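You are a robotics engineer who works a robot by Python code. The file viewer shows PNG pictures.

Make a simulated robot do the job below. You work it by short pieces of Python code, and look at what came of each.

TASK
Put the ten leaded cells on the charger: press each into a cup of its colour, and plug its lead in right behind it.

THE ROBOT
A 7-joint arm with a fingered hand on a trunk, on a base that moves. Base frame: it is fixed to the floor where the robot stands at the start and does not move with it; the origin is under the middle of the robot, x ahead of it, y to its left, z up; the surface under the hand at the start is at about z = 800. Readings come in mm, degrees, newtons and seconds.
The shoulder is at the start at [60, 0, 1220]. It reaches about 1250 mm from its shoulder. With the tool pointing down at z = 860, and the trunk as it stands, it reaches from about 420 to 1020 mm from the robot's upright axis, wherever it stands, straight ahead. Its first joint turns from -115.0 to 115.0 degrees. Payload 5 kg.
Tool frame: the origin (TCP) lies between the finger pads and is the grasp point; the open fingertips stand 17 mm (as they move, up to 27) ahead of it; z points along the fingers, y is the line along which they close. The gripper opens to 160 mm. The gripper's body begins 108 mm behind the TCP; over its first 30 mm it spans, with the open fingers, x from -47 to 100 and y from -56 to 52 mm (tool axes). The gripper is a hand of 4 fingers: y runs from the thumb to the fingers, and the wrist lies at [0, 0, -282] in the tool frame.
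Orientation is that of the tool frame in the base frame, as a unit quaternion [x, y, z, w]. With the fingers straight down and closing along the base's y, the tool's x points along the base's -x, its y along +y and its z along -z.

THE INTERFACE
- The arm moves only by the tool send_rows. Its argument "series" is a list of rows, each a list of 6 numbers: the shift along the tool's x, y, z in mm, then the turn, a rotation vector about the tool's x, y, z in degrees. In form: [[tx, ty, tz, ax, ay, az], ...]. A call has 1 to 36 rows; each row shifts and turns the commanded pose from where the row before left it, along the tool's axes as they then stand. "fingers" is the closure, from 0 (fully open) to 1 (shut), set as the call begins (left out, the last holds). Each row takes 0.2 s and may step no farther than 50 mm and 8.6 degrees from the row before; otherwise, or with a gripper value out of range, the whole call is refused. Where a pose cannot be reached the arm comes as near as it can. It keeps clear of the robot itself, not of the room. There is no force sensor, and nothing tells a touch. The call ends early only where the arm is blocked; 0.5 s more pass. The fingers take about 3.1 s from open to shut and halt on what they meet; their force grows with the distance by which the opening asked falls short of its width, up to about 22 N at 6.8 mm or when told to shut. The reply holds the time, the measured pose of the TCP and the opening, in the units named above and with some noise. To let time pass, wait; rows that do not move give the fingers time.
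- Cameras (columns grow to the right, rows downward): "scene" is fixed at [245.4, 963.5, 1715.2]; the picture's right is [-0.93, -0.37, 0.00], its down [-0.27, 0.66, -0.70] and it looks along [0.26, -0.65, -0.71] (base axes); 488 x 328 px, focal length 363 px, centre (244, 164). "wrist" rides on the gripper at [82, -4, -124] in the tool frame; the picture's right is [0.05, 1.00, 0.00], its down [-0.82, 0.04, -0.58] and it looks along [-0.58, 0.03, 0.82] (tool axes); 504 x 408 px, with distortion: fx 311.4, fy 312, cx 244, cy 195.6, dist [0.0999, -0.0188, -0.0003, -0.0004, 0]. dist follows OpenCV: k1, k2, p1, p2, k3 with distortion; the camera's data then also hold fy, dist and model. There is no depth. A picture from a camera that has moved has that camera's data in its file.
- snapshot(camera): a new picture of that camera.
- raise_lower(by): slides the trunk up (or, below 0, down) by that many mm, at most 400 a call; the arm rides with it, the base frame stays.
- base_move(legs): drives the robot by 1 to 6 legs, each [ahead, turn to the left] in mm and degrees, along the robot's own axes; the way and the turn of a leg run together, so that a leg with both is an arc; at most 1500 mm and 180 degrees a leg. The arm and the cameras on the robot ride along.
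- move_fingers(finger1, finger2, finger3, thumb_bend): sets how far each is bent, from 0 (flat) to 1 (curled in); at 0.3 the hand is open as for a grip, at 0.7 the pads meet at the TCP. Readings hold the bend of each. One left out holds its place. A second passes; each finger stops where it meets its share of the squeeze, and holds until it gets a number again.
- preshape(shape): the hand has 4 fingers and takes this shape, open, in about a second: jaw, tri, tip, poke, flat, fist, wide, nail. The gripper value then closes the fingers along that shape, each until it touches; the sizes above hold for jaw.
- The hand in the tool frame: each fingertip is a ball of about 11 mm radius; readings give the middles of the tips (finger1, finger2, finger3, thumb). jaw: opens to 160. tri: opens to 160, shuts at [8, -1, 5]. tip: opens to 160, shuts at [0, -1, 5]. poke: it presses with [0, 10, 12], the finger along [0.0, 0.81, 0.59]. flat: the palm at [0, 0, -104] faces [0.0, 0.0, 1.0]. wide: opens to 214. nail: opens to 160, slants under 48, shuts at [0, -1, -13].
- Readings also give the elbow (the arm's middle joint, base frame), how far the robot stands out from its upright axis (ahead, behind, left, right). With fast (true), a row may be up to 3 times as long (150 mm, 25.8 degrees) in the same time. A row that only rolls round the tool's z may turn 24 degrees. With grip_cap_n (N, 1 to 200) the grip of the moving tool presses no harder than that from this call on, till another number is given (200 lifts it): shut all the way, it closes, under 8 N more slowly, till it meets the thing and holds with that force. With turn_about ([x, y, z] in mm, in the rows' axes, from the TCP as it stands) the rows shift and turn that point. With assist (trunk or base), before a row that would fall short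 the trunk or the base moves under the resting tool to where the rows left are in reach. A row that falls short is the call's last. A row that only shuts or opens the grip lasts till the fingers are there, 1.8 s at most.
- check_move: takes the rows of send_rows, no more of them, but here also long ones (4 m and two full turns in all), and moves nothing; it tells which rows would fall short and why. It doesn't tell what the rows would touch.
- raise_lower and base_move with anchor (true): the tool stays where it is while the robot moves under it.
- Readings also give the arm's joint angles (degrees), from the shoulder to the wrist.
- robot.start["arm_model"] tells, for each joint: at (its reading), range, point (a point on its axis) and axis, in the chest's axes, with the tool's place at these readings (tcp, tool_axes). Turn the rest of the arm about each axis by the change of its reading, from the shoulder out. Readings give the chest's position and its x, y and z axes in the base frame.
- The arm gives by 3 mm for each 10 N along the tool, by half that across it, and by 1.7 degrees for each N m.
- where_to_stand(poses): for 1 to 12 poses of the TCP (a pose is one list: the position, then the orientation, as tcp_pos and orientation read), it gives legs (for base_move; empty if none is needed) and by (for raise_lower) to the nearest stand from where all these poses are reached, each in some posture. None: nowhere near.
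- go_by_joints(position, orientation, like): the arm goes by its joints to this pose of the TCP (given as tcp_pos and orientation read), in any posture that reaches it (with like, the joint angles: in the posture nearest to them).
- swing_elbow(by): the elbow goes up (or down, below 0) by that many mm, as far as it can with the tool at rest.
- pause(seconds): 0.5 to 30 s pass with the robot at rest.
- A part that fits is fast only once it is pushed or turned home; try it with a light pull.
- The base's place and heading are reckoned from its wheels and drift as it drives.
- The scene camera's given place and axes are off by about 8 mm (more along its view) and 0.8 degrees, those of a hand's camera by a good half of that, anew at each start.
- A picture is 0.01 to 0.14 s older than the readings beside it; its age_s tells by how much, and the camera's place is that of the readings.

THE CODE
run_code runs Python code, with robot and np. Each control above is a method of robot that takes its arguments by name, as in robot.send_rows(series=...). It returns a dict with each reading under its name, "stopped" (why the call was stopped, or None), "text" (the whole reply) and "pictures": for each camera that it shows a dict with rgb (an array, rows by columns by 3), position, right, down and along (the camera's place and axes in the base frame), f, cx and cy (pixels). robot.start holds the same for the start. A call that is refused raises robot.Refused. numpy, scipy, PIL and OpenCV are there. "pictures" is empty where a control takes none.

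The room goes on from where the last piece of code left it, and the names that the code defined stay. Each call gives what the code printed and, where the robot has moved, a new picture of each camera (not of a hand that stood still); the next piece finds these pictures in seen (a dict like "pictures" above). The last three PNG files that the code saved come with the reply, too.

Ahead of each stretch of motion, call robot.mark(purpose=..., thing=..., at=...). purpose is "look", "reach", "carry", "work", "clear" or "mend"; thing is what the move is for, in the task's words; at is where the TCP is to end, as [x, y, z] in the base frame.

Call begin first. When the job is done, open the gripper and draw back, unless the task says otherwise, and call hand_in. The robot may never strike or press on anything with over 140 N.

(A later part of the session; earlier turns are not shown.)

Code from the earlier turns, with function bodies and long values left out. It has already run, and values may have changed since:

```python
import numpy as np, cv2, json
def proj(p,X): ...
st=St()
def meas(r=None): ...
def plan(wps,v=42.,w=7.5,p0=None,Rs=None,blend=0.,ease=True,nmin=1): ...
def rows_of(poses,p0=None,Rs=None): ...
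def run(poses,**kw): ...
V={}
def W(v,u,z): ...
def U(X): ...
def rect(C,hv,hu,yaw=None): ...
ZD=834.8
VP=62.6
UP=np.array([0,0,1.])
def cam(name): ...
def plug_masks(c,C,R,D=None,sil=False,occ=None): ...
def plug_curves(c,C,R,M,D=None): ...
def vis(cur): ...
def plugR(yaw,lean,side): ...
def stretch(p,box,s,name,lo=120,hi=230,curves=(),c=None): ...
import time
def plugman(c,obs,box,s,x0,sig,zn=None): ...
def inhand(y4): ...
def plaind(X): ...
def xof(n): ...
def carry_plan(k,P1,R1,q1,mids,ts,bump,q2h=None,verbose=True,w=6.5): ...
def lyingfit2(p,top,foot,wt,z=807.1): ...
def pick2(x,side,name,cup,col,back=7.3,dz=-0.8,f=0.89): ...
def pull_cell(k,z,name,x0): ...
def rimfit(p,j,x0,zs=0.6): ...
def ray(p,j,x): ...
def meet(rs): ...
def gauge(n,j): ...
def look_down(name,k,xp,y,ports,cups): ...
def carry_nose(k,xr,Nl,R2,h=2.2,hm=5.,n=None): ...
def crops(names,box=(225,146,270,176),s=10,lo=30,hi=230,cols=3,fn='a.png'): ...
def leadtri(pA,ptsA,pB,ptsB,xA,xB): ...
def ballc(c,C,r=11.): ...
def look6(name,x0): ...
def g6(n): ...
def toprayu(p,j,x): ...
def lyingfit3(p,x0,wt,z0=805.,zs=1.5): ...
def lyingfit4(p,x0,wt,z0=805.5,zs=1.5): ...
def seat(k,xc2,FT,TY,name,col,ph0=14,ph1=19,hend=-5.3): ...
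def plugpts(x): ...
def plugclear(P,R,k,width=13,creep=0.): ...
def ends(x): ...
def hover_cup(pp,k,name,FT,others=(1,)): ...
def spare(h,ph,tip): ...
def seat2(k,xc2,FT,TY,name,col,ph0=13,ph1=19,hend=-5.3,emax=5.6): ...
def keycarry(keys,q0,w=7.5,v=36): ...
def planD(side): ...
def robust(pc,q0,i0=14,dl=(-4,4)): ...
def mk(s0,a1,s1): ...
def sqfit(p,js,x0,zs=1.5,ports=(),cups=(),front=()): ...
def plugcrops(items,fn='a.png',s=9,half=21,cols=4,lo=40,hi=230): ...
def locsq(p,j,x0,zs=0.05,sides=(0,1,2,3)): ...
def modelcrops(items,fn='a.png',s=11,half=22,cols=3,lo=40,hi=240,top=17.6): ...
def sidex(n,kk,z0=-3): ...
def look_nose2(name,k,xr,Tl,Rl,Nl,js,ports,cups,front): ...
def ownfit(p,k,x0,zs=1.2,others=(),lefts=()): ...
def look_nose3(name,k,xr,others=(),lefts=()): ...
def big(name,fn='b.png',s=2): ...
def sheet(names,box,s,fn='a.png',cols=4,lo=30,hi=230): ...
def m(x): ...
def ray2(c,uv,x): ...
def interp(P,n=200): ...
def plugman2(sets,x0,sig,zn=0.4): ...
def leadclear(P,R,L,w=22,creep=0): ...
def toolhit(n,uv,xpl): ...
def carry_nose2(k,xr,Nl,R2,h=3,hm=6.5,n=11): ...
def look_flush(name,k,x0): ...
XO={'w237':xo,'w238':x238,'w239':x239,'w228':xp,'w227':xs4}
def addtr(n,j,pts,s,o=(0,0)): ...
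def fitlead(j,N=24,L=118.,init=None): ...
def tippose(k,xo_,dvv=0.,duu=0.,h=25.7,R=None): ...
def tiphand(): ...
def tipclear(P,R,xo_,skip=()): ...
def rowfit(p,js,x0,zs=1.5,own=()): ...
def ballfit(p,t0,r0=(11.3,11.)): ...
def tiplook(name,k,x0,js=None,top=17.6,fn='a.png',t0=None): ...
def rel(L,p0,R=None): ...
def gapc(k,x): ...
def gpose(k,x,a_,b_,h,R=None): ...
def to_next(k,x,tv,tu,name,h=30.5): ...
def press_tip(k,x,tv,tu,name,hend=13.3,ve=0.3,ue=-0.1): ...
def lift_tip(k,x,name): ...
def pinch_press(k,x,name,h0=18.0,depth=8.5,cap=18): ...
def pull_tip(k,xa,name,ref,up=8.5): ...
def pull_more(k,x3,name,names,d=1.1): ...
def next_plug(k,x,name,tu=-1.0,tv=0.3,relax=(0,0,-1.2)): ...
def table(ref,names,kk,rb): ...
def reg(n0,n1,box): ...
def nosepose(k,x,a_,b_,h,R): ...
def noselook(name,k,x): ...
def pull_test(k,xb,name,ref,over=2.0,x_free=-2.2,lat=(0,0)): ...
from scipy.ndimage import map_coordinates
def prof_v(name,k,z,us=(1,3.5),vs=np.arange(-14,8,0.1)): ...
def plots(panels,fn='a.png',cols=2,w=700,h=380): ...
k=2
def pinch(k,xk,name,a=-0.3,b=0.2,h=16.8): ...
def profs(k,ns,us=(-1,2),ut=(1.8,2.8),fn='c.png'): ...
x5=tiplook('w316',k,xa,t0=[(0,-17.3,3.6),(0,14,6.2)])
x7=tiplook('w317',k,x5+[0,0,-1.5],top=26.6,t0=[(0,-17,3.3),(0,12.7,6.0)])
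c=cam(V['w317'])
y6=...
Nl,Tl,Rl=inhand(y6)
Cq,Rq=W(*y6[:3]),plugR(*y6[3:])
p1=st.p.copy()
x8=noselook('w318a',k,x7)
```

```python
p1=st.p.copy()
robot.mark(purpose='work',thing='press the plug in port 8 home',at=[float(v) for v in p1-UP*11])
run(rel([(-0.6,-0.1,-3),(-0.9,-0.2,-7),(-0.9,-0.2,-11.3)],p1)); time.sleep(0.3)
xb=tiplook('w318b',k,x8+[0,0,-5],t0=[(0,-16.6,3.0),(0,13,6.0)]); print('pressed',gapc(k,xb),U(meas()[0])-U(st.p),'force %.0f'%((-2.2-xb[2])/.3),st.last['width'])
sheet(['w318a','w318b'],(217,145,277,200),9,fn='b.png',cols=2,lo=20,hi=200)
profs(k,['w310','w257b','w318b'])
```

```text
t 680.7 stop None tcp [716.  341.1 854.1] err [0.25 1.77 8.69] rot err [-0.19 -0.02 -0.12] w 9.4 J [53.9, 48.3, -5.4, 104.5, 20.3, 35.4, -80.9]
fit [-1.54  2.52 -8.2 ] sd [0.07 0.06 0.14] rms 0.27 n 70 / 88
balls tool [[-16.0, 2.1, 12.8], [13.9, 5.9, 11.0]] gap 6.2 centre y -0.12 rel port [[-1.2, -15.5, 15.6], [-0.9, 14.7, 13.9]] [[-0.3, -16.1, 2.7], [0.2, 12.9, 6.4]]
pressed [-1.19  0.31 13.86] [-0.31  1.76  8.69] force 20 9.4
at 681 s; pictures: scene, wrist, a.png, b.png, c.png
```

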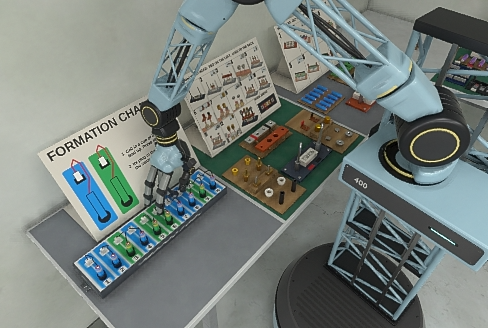

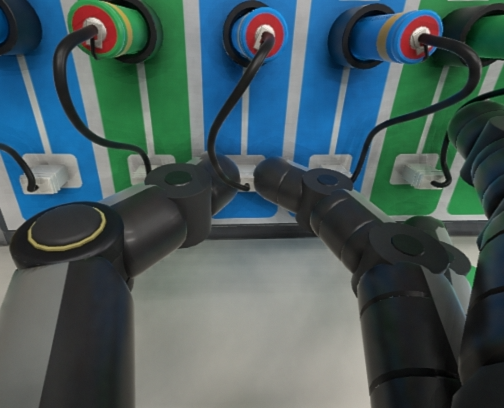

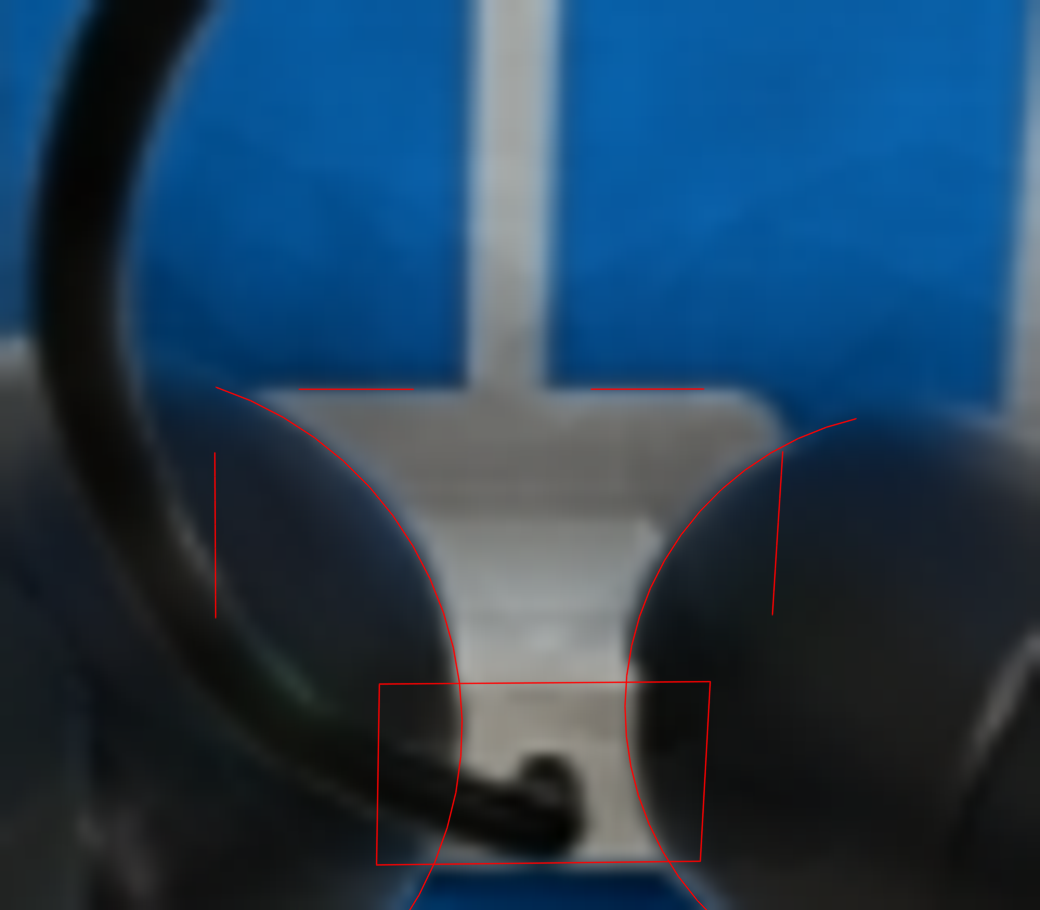

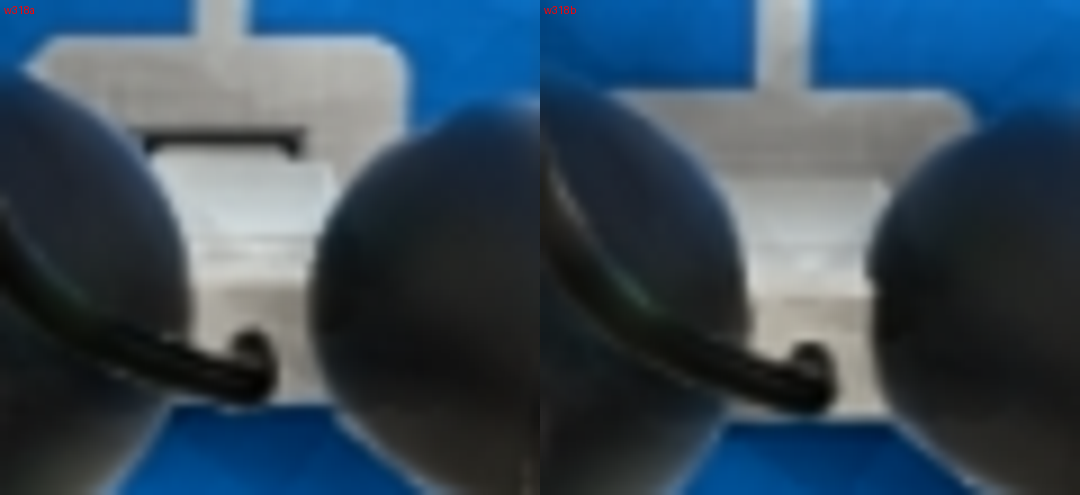

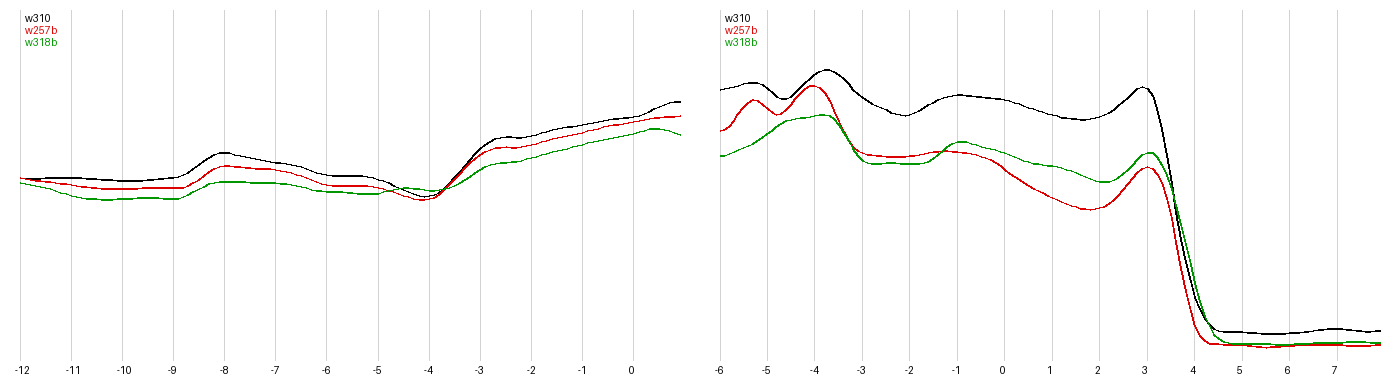

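```python
x3=pull_test(k,xb,'w319','w318',over=3.0,x_free=-1.7)
profs(k,['w310','w318b','w319'])
```

```text
t 681.5 stop None tcp [716.7 340.5 855.3] err [ 0.95  1.17 -1.02] rot err [-0.08 -0.04 -0.11] w 8.7 J [53.9, 47.9, -5.3, 104.8, 20.2, 35.5, -80.8]
fit [-0.93  2.13  0.7 ] sd [0.07 0.06 0.15] rms 0.27 n 67 / 88
balls tool [[-16.6, 2.6, 12.8], [13.2, 6.1, 10.7]] gap 6.3 centre y -0.66 rel port [[-1.9, -15.7, 17.1], [-1.6, 14.3, 15.7]] [[-0.3, -16.1, 2.7], [0.2, 12.9, 6.4]]
pressed h 13.86 at 22 N; no-load h 15.27; a free plug would give 18.27; now 15.87 [-1.81  0.7  15.87] reading err [ 0.54  1.41 -1.02]
at 682 s; pictures: scene, wrist, a.png, b.png, c.png
```

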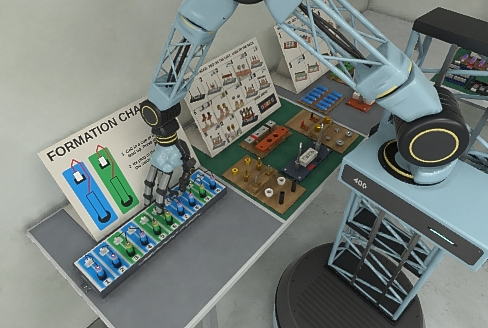

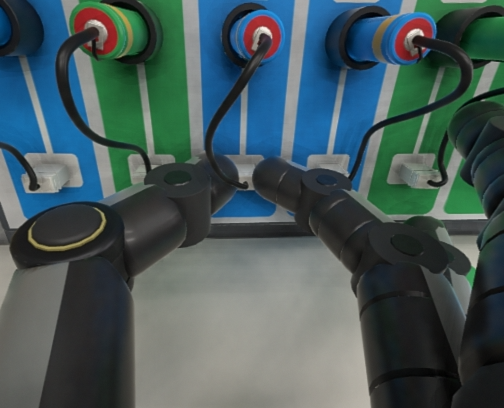

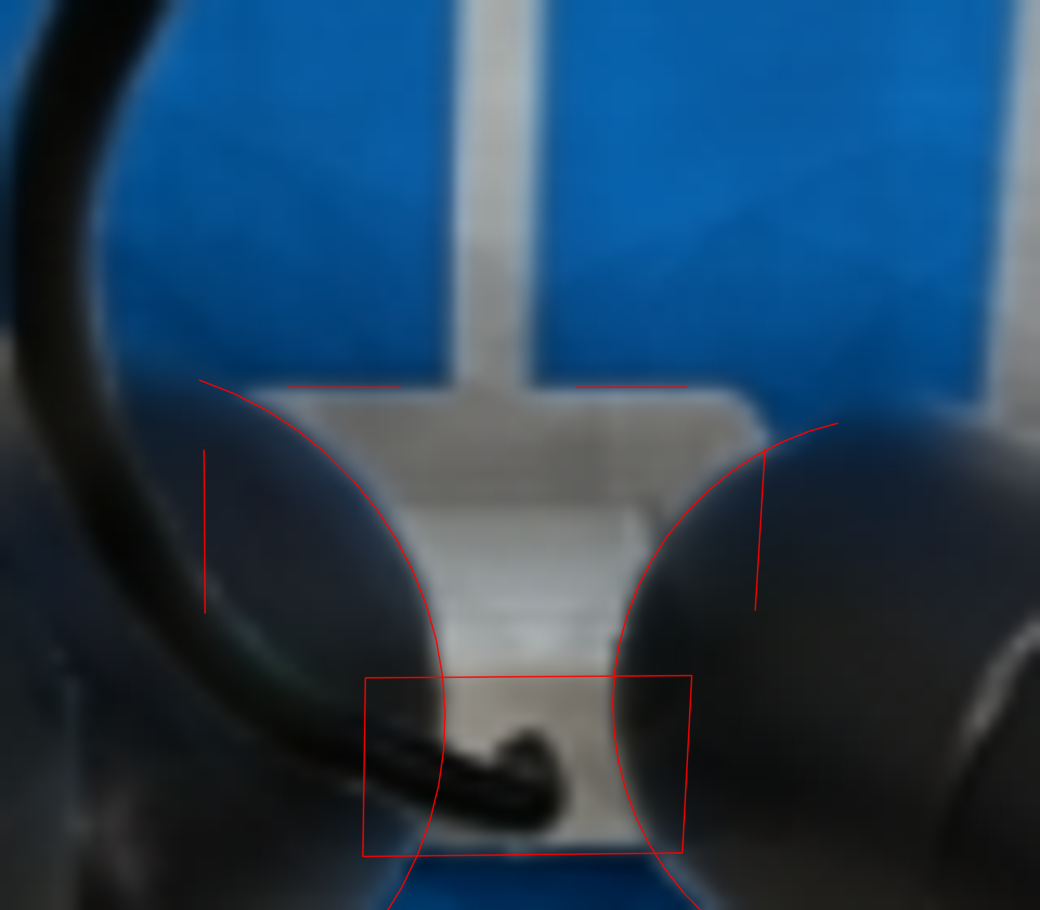

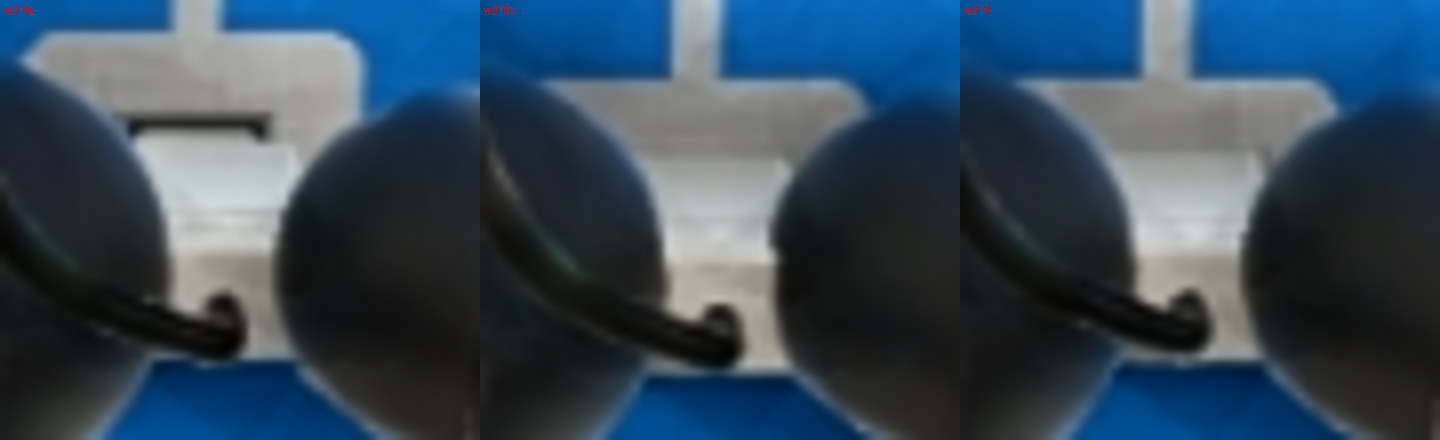

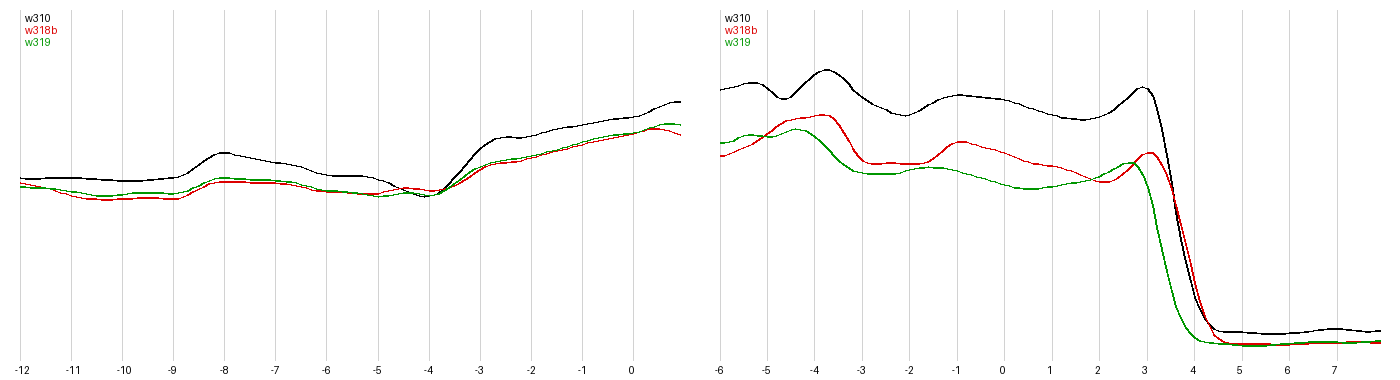

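```python
robot.mark(purpose='clear',thing='plug in port 8',at=[float(v) for v in st.p])
run(rel([(0.3,0,0.0)]*4,st.p.copy()),fingers=0.895); time.sleep(0.3)
x6=tiplook('w320',k,np.array([-1.0,2.1,-2.0]),t0=[(0,-22,3.7),(0,18.5,6.0)]); print(gapc(k,x6),st.last['width'],'pull was %.1f N'%((x3[2]-x6[2])/.3))
profs(k,['w310','w318b','w319','w320'])
```

```text
t 682.9 stop None tcp [716.5 341.4 858.5] err [0.46 2.16 2.18] rot err [-0.17  0.09 -0.11] w 16.9 J [53.8, 47.8, -5.4, 104.7, 20.1, 35.7, -80.7]
fit [-0.79  2.16 -1.31] sd [0.07 0.05 0.15] rms 0.24 n 77 / 88
balls tool [[-21.7, 3.4, 12.8], [18.1, 6.3, 10.0]] gap 16.9 centre y -0.37 rel port [[-2.0, -20.7, 18.0], [-1.3, 19.2, 17.9]] [[0.1, -20.6, 3.8], [-0.3, 18.8, 6.2]]
[-1.65  0.67 17.88] 16.9 pull was 6.7 N
at 683 s; pictures: scene, wrist, a.png, c.png
```

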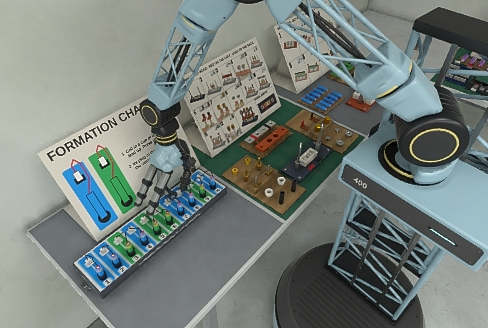

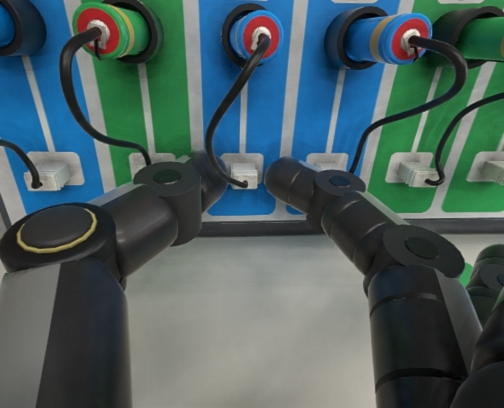

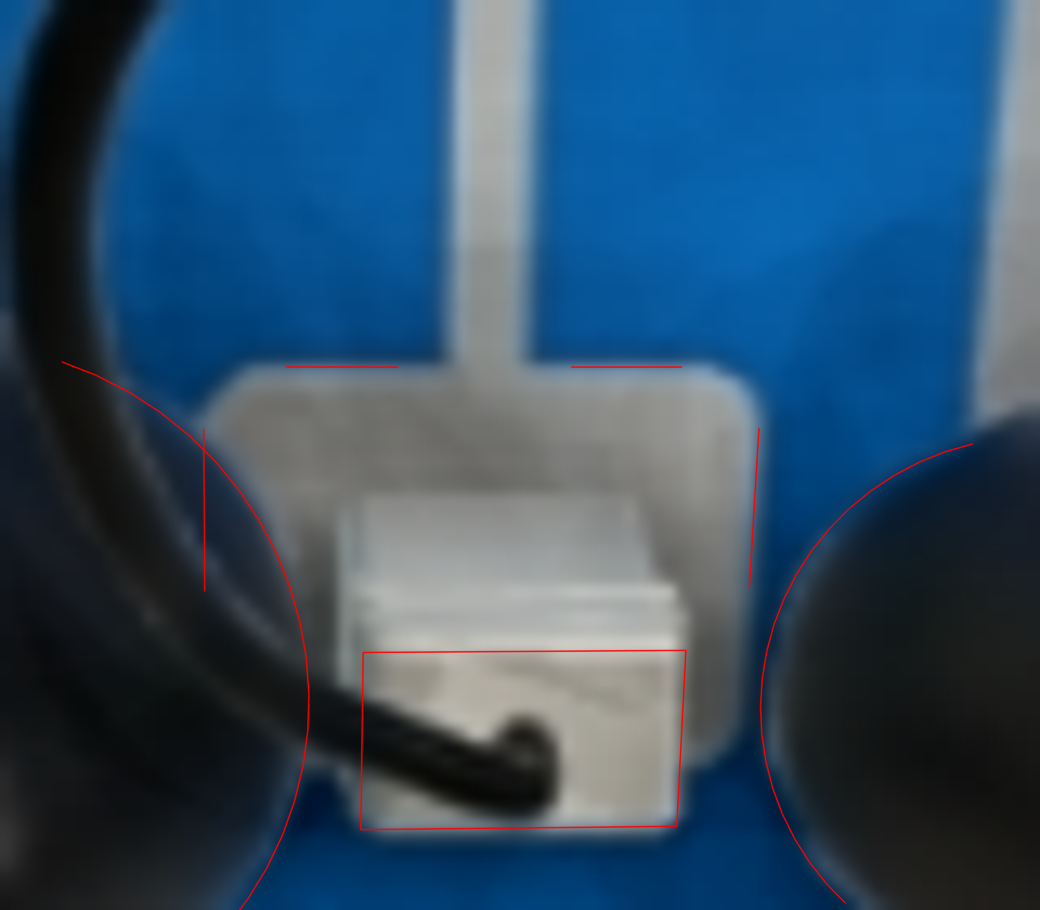

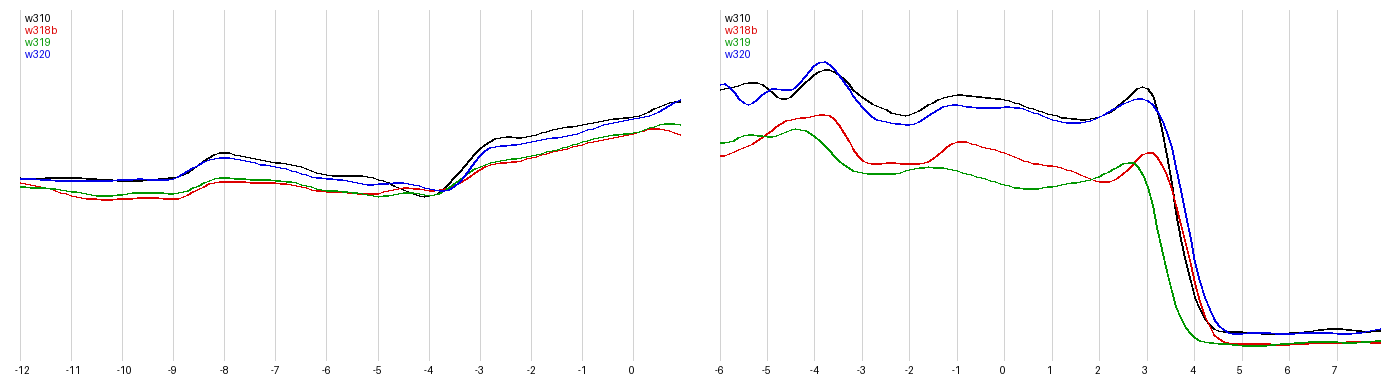

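```python
def tbedge(name,j,loc=True):
    p=V[name]; c=cam(p); x=np.array(XO[name],float)
    g=np.asarray(p['rgb'],float)[...,0]
    def edge(z,us,vs,sg):
        es=[]
        for u in us:
            uv=np.array([proj(c,W(*(x+[VP+v,46*j+u,ZD+z]))) for v in vs])
            if uv[:,0].min()<3 or uv[:,0].max()>500: continue
            a=map_coordinates(g,[uv[:,1],uv[:,0]],order=3); d=sg*np.gradient(a); i=d.argmax()
            hi=a[max(i-8,0)] if sg<0 else a[min(i+8,len(a)-1)]
            lo=a[min(i+10,len(a)-1)] if sg<0 else a[max(i-10,0)]
            if hi>75 and hi-lo>30 and 3<i<len(vs)-4 and (sg>0 or True):
                w=np.clip(d-0.4*d[i],0,None)*(abs(np.arange(len(d))-i)<9); es.append((w*vs).sum()/w.sum())
        return (np.median(es),len(es)) if len(es)>=3 else (np.nan,0)
    f,nf=edge(0,[-8,-7,-6,-5,-4,-3,3,4,5,6,7,8],np.arange(-11,-6,0.1),1)
    t,nt=edge(17.6,np.arange(-4.5,4.6,0.5),np.arange(2,6.5,0.1),-1)
    return t-(f+8.6)*0.88,nt
res={}
for n in V:
    if n in XO and n[0]=='w' and n[1:4].isdigit() and int(n[1:4])>=241:
        p,R=V[n]['cmd']; u=U(p); kk=int(round(u[1]/46))
        if u[2]>868: continue
        for j in (kk-2,kk,kk+2):
            if 0<=j<=9 and (j!=kk or V[n]['width']>14):
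                t,nt=tbedge(n,j)
                if nt>=5: res.setdefault(10-j,[]).append('%s(%+d):%.2f'%(n[1:],j-kk,t))
for n in sorted(res): print(n,' '.join(res[n]))
```

```text
1 295(+2):4.16 296(+2):4.18 297(+2):4.14 298(+2):4.18 299(+2):4.04 300a(+2):3.96 300b(+2):4.03 301(+2):4.05
2 285(+2):4.09 286(+2):4.09 287(+2):4.07 288(+2):4.06 289(+2):4.21 290(+2):4.33 291(+2):4.15 292(+2):4.10 293b(+2):4.13 294(+2):4.09 302(+0):4.11 307(+0):3.92
3 275(+2):3.91 276a(+2):3.78 276b(+2):4.11 277(+2):4.09 278b(+2):3.92 279(+2):4.08 280(+2):4.08 281(+2):4.09 282(+2):4.27 283a(+2):4.28 283b(+2):4.18 284(+2):4.05 295(+0):4.00
4 263(+2):4.69 264a(+2):4.68 264b(+2):4.66 265(+2):4.80 266(+2):4.80 267(+2):4.74 268(+2):4.81 269(+2):4.74 270(+2):4.75 271(+2):4.66 272(+2):4.98 273(+2):4.96 274(+2):4.89 285(+0):4.89 286(+0):4.89 302(-2):3.80 303a(-2):3.76 303b(-2):3.75 304(-2):3.71 305(-2):3.73 306(-2):3.69 307(-2):3.77
5 259(+2):3.69 260a(+2):3.78 260b(+2):3.85 261(+2):3.95 262(+2):3.71 275(+0):3.77 295(-2):3.77 296(-2):3.59 297(-2):3.65 298(-2):3.58 299(-2):3.69 300a(-2):3.66 300b(-2):3.60 301(-2):3.53
6 256(+2):4.77 257a(+2):4.59 257b(+2):4.63 258(+2):4.79 263(+0):5.01 285(-2):3.80 286(-2):3.80 287(-2):3.92 288(-2):3.92 289(-2):3.87 290(-2):3.96 291(-2):3.98 292(-2):3.97 293b(-2):3.87 294(-2):3.88 310(+2):3.92 311(+2):4.00 312(+2):3.90 313(+2):3.78 314(+2):3.79 315(+2):3.82 316(+2):3.88 317(+2):4.02 318a(+2):3.89 318b(+2):3.70 319(+2):3.76 320(+2):3.95
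7 246(+2):4.03 247(+2):4.18 249(+2):4.27 250(+2):3.91 251(+2):4.12 252(+2):4.13 253(+2):4.14 254(+2):4.13 255(+2):3.95 259(+0):4.10 275(-2):4.24 276a(-2):4.24 276b(-2):4.33 277(-2):4.18 278b(-2):4.23 279(-2):4.21 280(-2):4.19 281(-2):4.13 282(-2):4.14 283a(-2):4.11 283b(-2):4.06 284(-2):4.15
8 241(+2):4.34 242(+2):4.33 243(+2):4.33 256(+0):3.67 263(-2):3.82 264a(-2):3.92 264b(-2):3.93 265(-2):3.83 266(-2):3.80 267(-2):3.91 268(-2):3.72 269(-2):3.82 270(-2):3.88 271(-2):3.79 272(-2):3.78 273(-2):3.78 274(-2):3.90 310(+0):3.72 314(+0):4.53 320(+0):3.89
9 249(+0):3.74 251(+0):4.36 259(-2):3.86 260a(-2):3.80 260b(-2):3.67 261(-2):3.82 262(-2):3.68
10 256(-2):3.92 257a(-2):3.78 257b(-2):4.06 258(-2):3.87 310(-2):3.84 311(-2):3.83 312(-2):3.71 313(-2):3.86 314(-2):3.85 315(-2):3.89 316(-2):3.86 317(-2):3.92 318a(-2):3.82 318b(-2):3.85 319(-2):3.82 320(-2):3.81
at 683 s; pictures: none, as the robot has not moved
```

```python
def prev_plug(k,x,name,tu=0.0,tv=-0.3):
    a0=gapc(k+1,x)
    wp=[gpose(k+1,x,9,a0[1],25.5)+(7,),gpose(k+1,x,19,-7,35)+(11,),gpose(k,x,18,tu+6,33)+(13,),gpose(k,x,9,tu,23.5)+(8,),gpose(k,x,tv,tu,18.2)+(5,)]
    pp=plan(wp,blend=0.7)
    assert 'every row is in reach' in robot.check_move(series=rows_of(pp))['text']
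    robot.mark(purpose='reach',thing='plug in port %d, to check it by a light pull'%(10-k),at=[float(v) for v in pp[-1][0]])
    run(pp); time.sleep(0.5)
    x2=tiplook(name,k,x,t0=[(0,-22,3.7),(0,19,6.0)]); print('gap centre rel port',gapc(k,x2),st.last['fingertips']); return x2
k=1
xk=prev_plug(k,np.array([-1.2,2.4,-2.0]),'w321')
print('plug 9',tbedge('w321',1),'plug 7',tbedge('w321',3))
plots([[(n,)+prof_v(n,3,17.6,us=(-2.5,-1.8),vs=np.arange(-6,8,0.1)) for n in ['w259','w260a','w260b','w261','w262']]],'c.png')
modelcrops([('w321',3,XO['w321'],True),('w284',3,XO['w284'],True),('w320',4,XO['w320'],True),('w294',4,XO['w294'],True)],fn='b.png',s=11,half=28,cols=2)
```

```text
t 685.3 stop None tcp [703.8 296.6 856.8] err [1.29 1.79 0.85] rot err [-0.17  0.09 -0.11] w 16.8 J [57.2, 46.9, -5.8, 107.3, 20.4, 34.5, -84.9]
fit [-1.13  1.19 -0.69] sd [0.07 0.06 0.15] rms 0.34 n 70 / 88
balls tool [[-21.3, 3.4, 12.8], [18.4, 6.2, 10.3]] gap 16.7 centre y -0.18 rel port [[-0.7, -19.8, 17.0], [-0.0, 20.1, 17.0]] [[0.1, -20.6, 3.8], [-0.3, 18.8, 6.2]]
gap centre rel port [-0.37  1.21 16.89] [[30.2, 124.1, -14.8], [-0.3, 18.8, 6.2], [-30.0, 125.2, -15.1], [0.1, -20.6, 3.8]]
plug 9 (np.float64(3.6887070866760987), 19) plug 7 (np.float64(4.241507673096375), 19)
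at 685 s; pictures: scene, wrist, a.png, c.png, b.png
```

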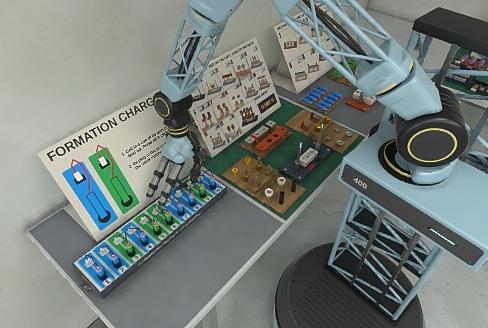

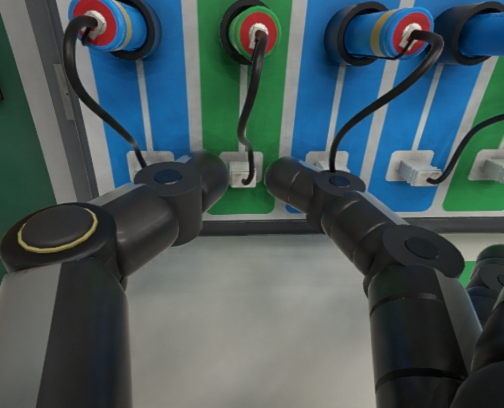

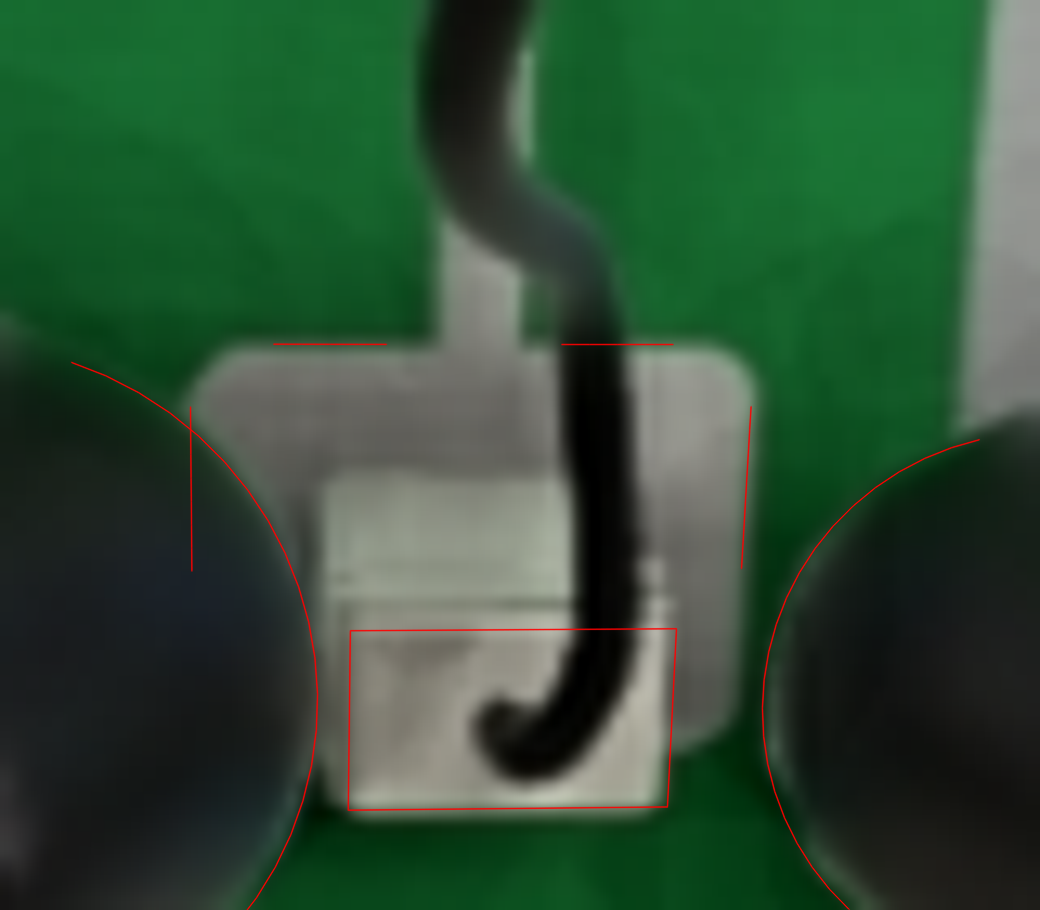

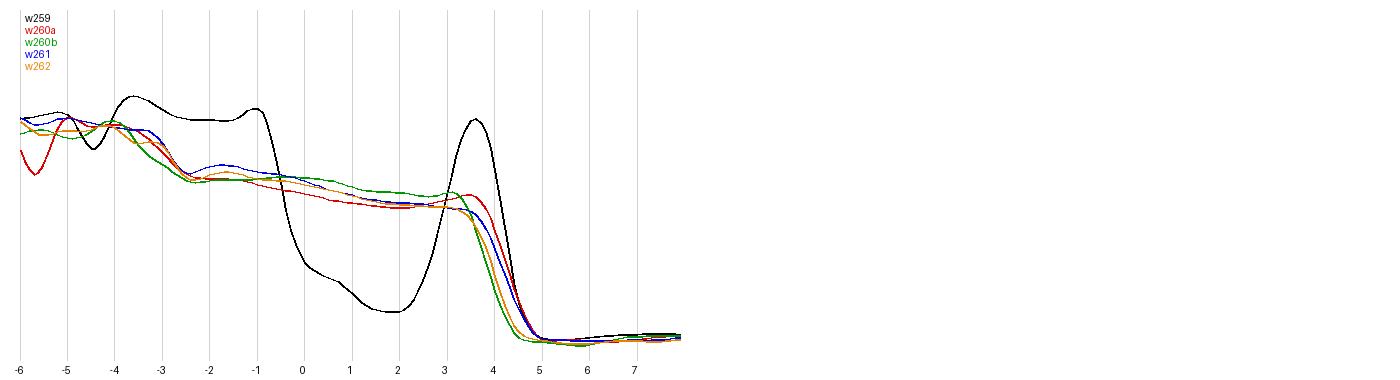

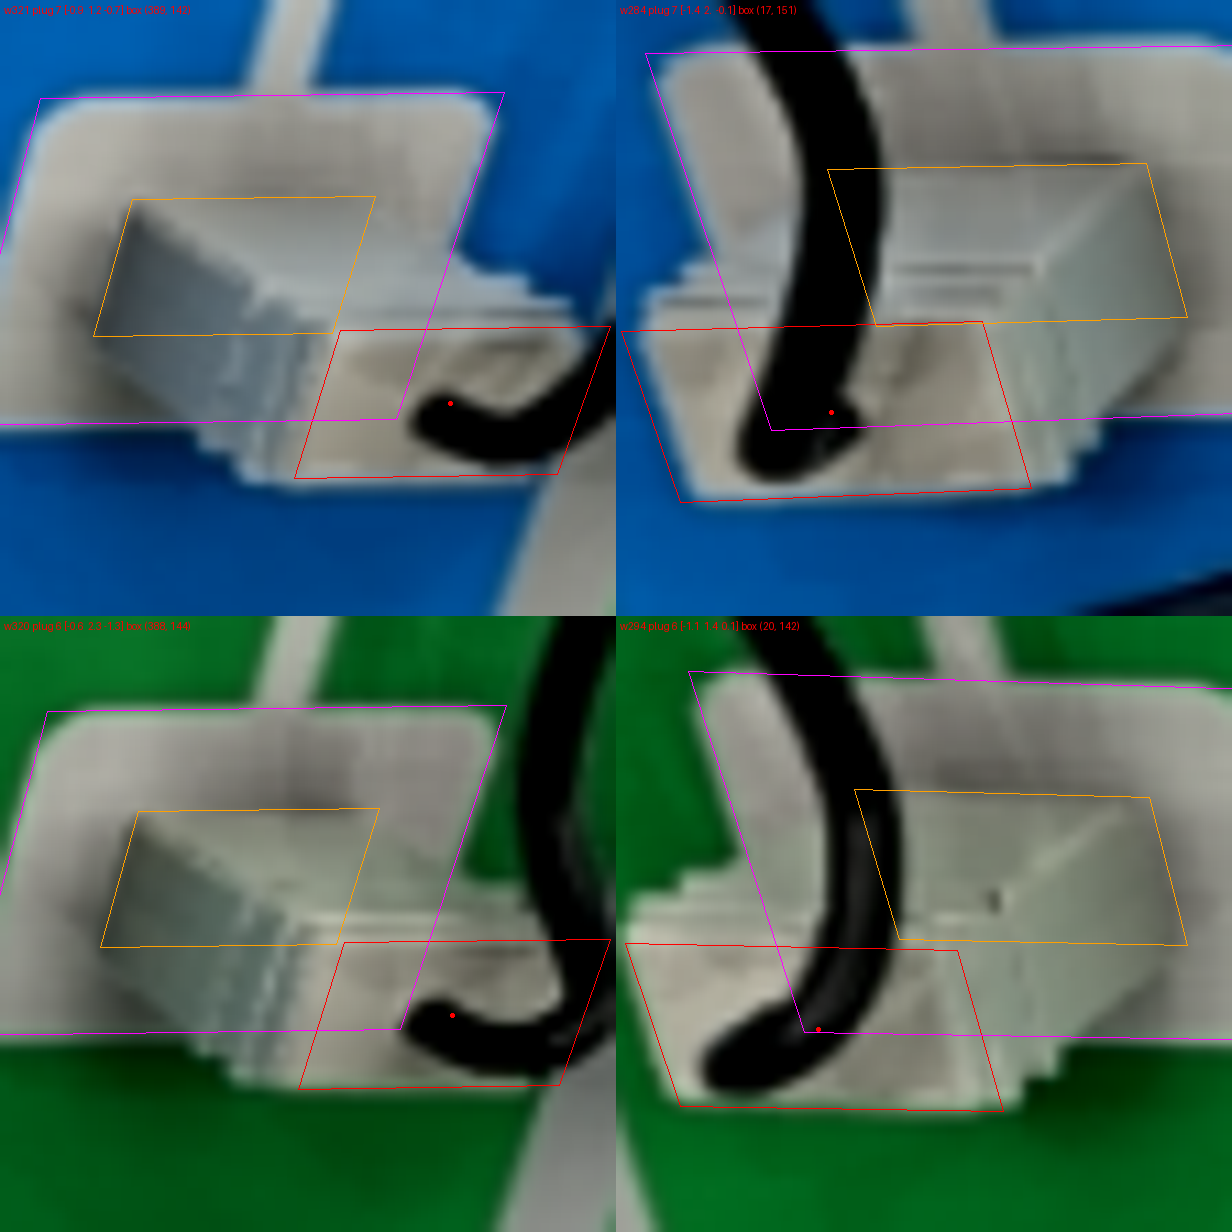

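```python
def pinch_press2(k,xu,name,a=-0.8,b=0.1,h=17.0,depth=8.6):
    robot.mark(purpose='work',thing='press the plug in port %d home'%(10-k),at=[float(v) for v in gpose(k,xu,a,b,h-depth)[0]])
    xa=pinch(k,xu,name+'a',a=a,b=b,h=h); g=gapc(k,xa); P0=st.p.copy()
    assert 3<st.last['width']<11.5 and abs(g[0]-a)<1.6 and abs(g[1]-0.4)<1.6
    dv_,du_=np.clip(a-g[0],-1,1)*.7,np.clip(0.4-g[1],-1,1)*.7
    d=depth+np.clip(xa[2]+1.9,-1,1.5)*0.7
    run(rel([(dv_*.6,du_*.6,-d/3),(dv_,du_,-d*2/3),(dv_,du_,-d)],P0)); time.sleep(0.2)
    xb=tiplook(name+'b',k,xa+[0,0,-6],t0=[(0,-16.6,3.0),(0,13.5,6.0)]); print('pressed',gapc(k,xb),U(meas()[0])-U(st.p),'force %.0f'%((-1.8-xb[2])/.3))
    sheet([name+'a',name+'b'],(217,145,277,200),9,fn='b.png',cols=2,lo=20,hi=200)
    return xa,xb
xa,xb=pinch_press2(k,np.array([-1.1,1.5,-1.2]),'w322')
profs(k,['w321','w322a','w322b'],us=(-3,0),ut=(-2.6,-2.0))
```

```text
t 687.1 stop None tcp [702.8 296.1 856.6] err [0.92 1.92 1.05] rot err [-0.17  0.09 -0.11] w 6.2 J [57.3, 46.9, -5.8, 107.4, 20.4, 34.5, -85.0]
fit [-0.88  0.96 -0.61] sd [0.07 0.06 0.15] rms 0.29 n 64 / 88
balls tool [[-16.2, 3.5, 13.0], [12.2, 6.2, 9.7]] gap 5.7 centre y -0.41 rel port [[-1.2, -15.2, 16.8], [-0.8, 13.3, 16.1]] [[0.1, -16.4, 4.0], [0.2, 12.5, 6.0]]
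pinched [-1.02  0.64 16.41] 6.2 reading err [0.28 2.11 1.05]
t 688.3 stop None tcp [701.9 295.4 853.5] err [-0.08  1.43  7.45] rot err [-0.06  0.07 -0.1 ] w 7.3 J [57.5, 47.2, -5.7, 107.2, 20.4, 34.3, -85.0]
fit [-1.37  1.92 -8.3 ] sd [0.07 0.06 0.15] rms 0.33 n 66 / 88
balls tool [[-15.3, 2.8, 13.0], [13.6, 5.7, 10.3]] gap 5.7 centre y 0.5 rel port [[-0.5, -15.5, 15.7], [-0.1, 13.6, 14.8]] [[0.1, -14.9, 3.1], [1.1, 13.5, 5.7]]
pressed [-0.38 -0.48 14.6 ] [-0.52  1.33  7.45] force 22
at 688 s; pictures: scene, wrist, a.png, b.png, c.png
```

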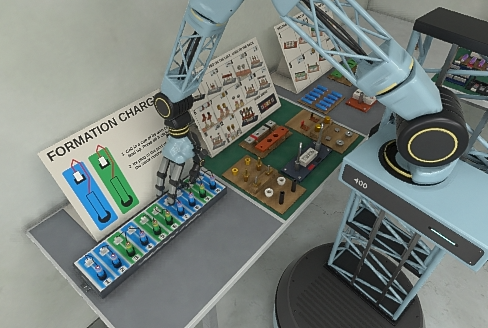

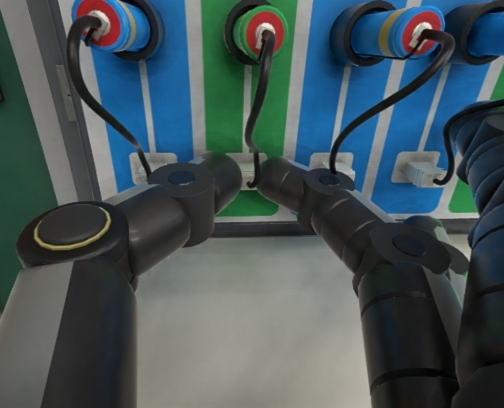

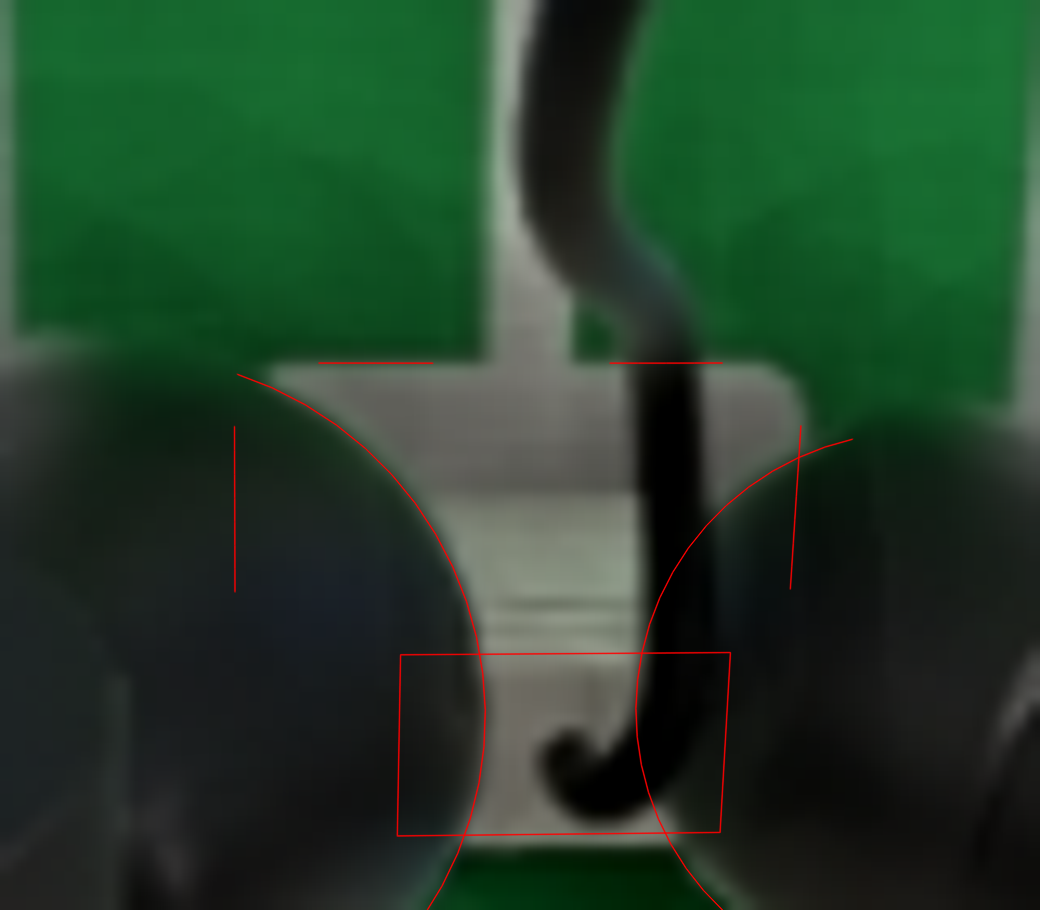

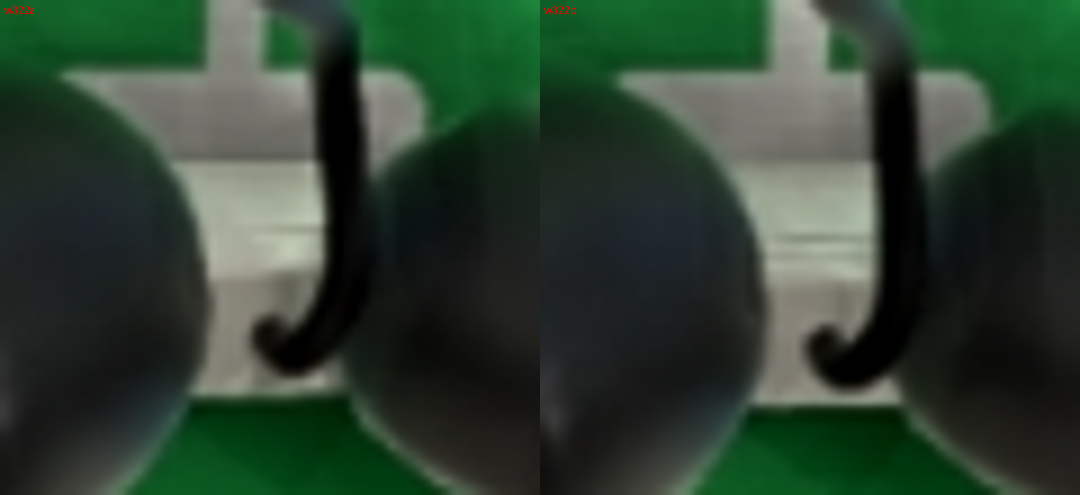

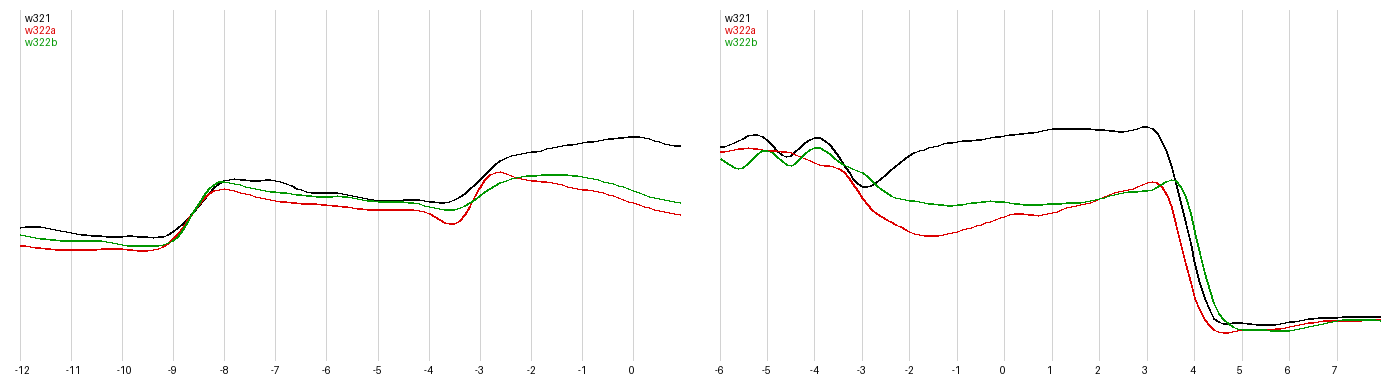

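```python
x3=pull_test(k,xb,'w323','w322',over=1.9,x_free=-1.3,lat=(-0.2,0.3))
profs(k,['w321','w322b','w323'],us=(-3,0),ut=(-2.6,-2.0))
```

```text
t 689.2 stop None tcp [701.8 295.2 855.8] err [-0.08  0.88 -0.67] rot err [-0.17  0.09 -0.22] w 6.7 J [57.5, 46.9, -5.6, 107.5, 20.3, 34.4, -85.0]
fit [-1.44  2.01  0.6 ] sd [0.07 0.06 0.15] rms 0.31 n 66 / 88
balls tool [[-15.8, 3.3, 12.9], [12.6, 6.2, 9.8]] gap 5.7 centre y -0.05 rel port [[-0.7, -15.7, 16.7], [-0.3, 12.8, 15.8]] [[-0.3, -14.8, 3.9], [1.1, 13.5, 5.7]]
pressed h 14.60 at 23 N; no-load h 16.12; a free plug would give 18.02; now 16.13 [-0.51 -0.27 16.13] reading err [-0.35  0.81 -0.67]
at 689 s; pictures: scene, wrist, a.png, b.png, c.png
```

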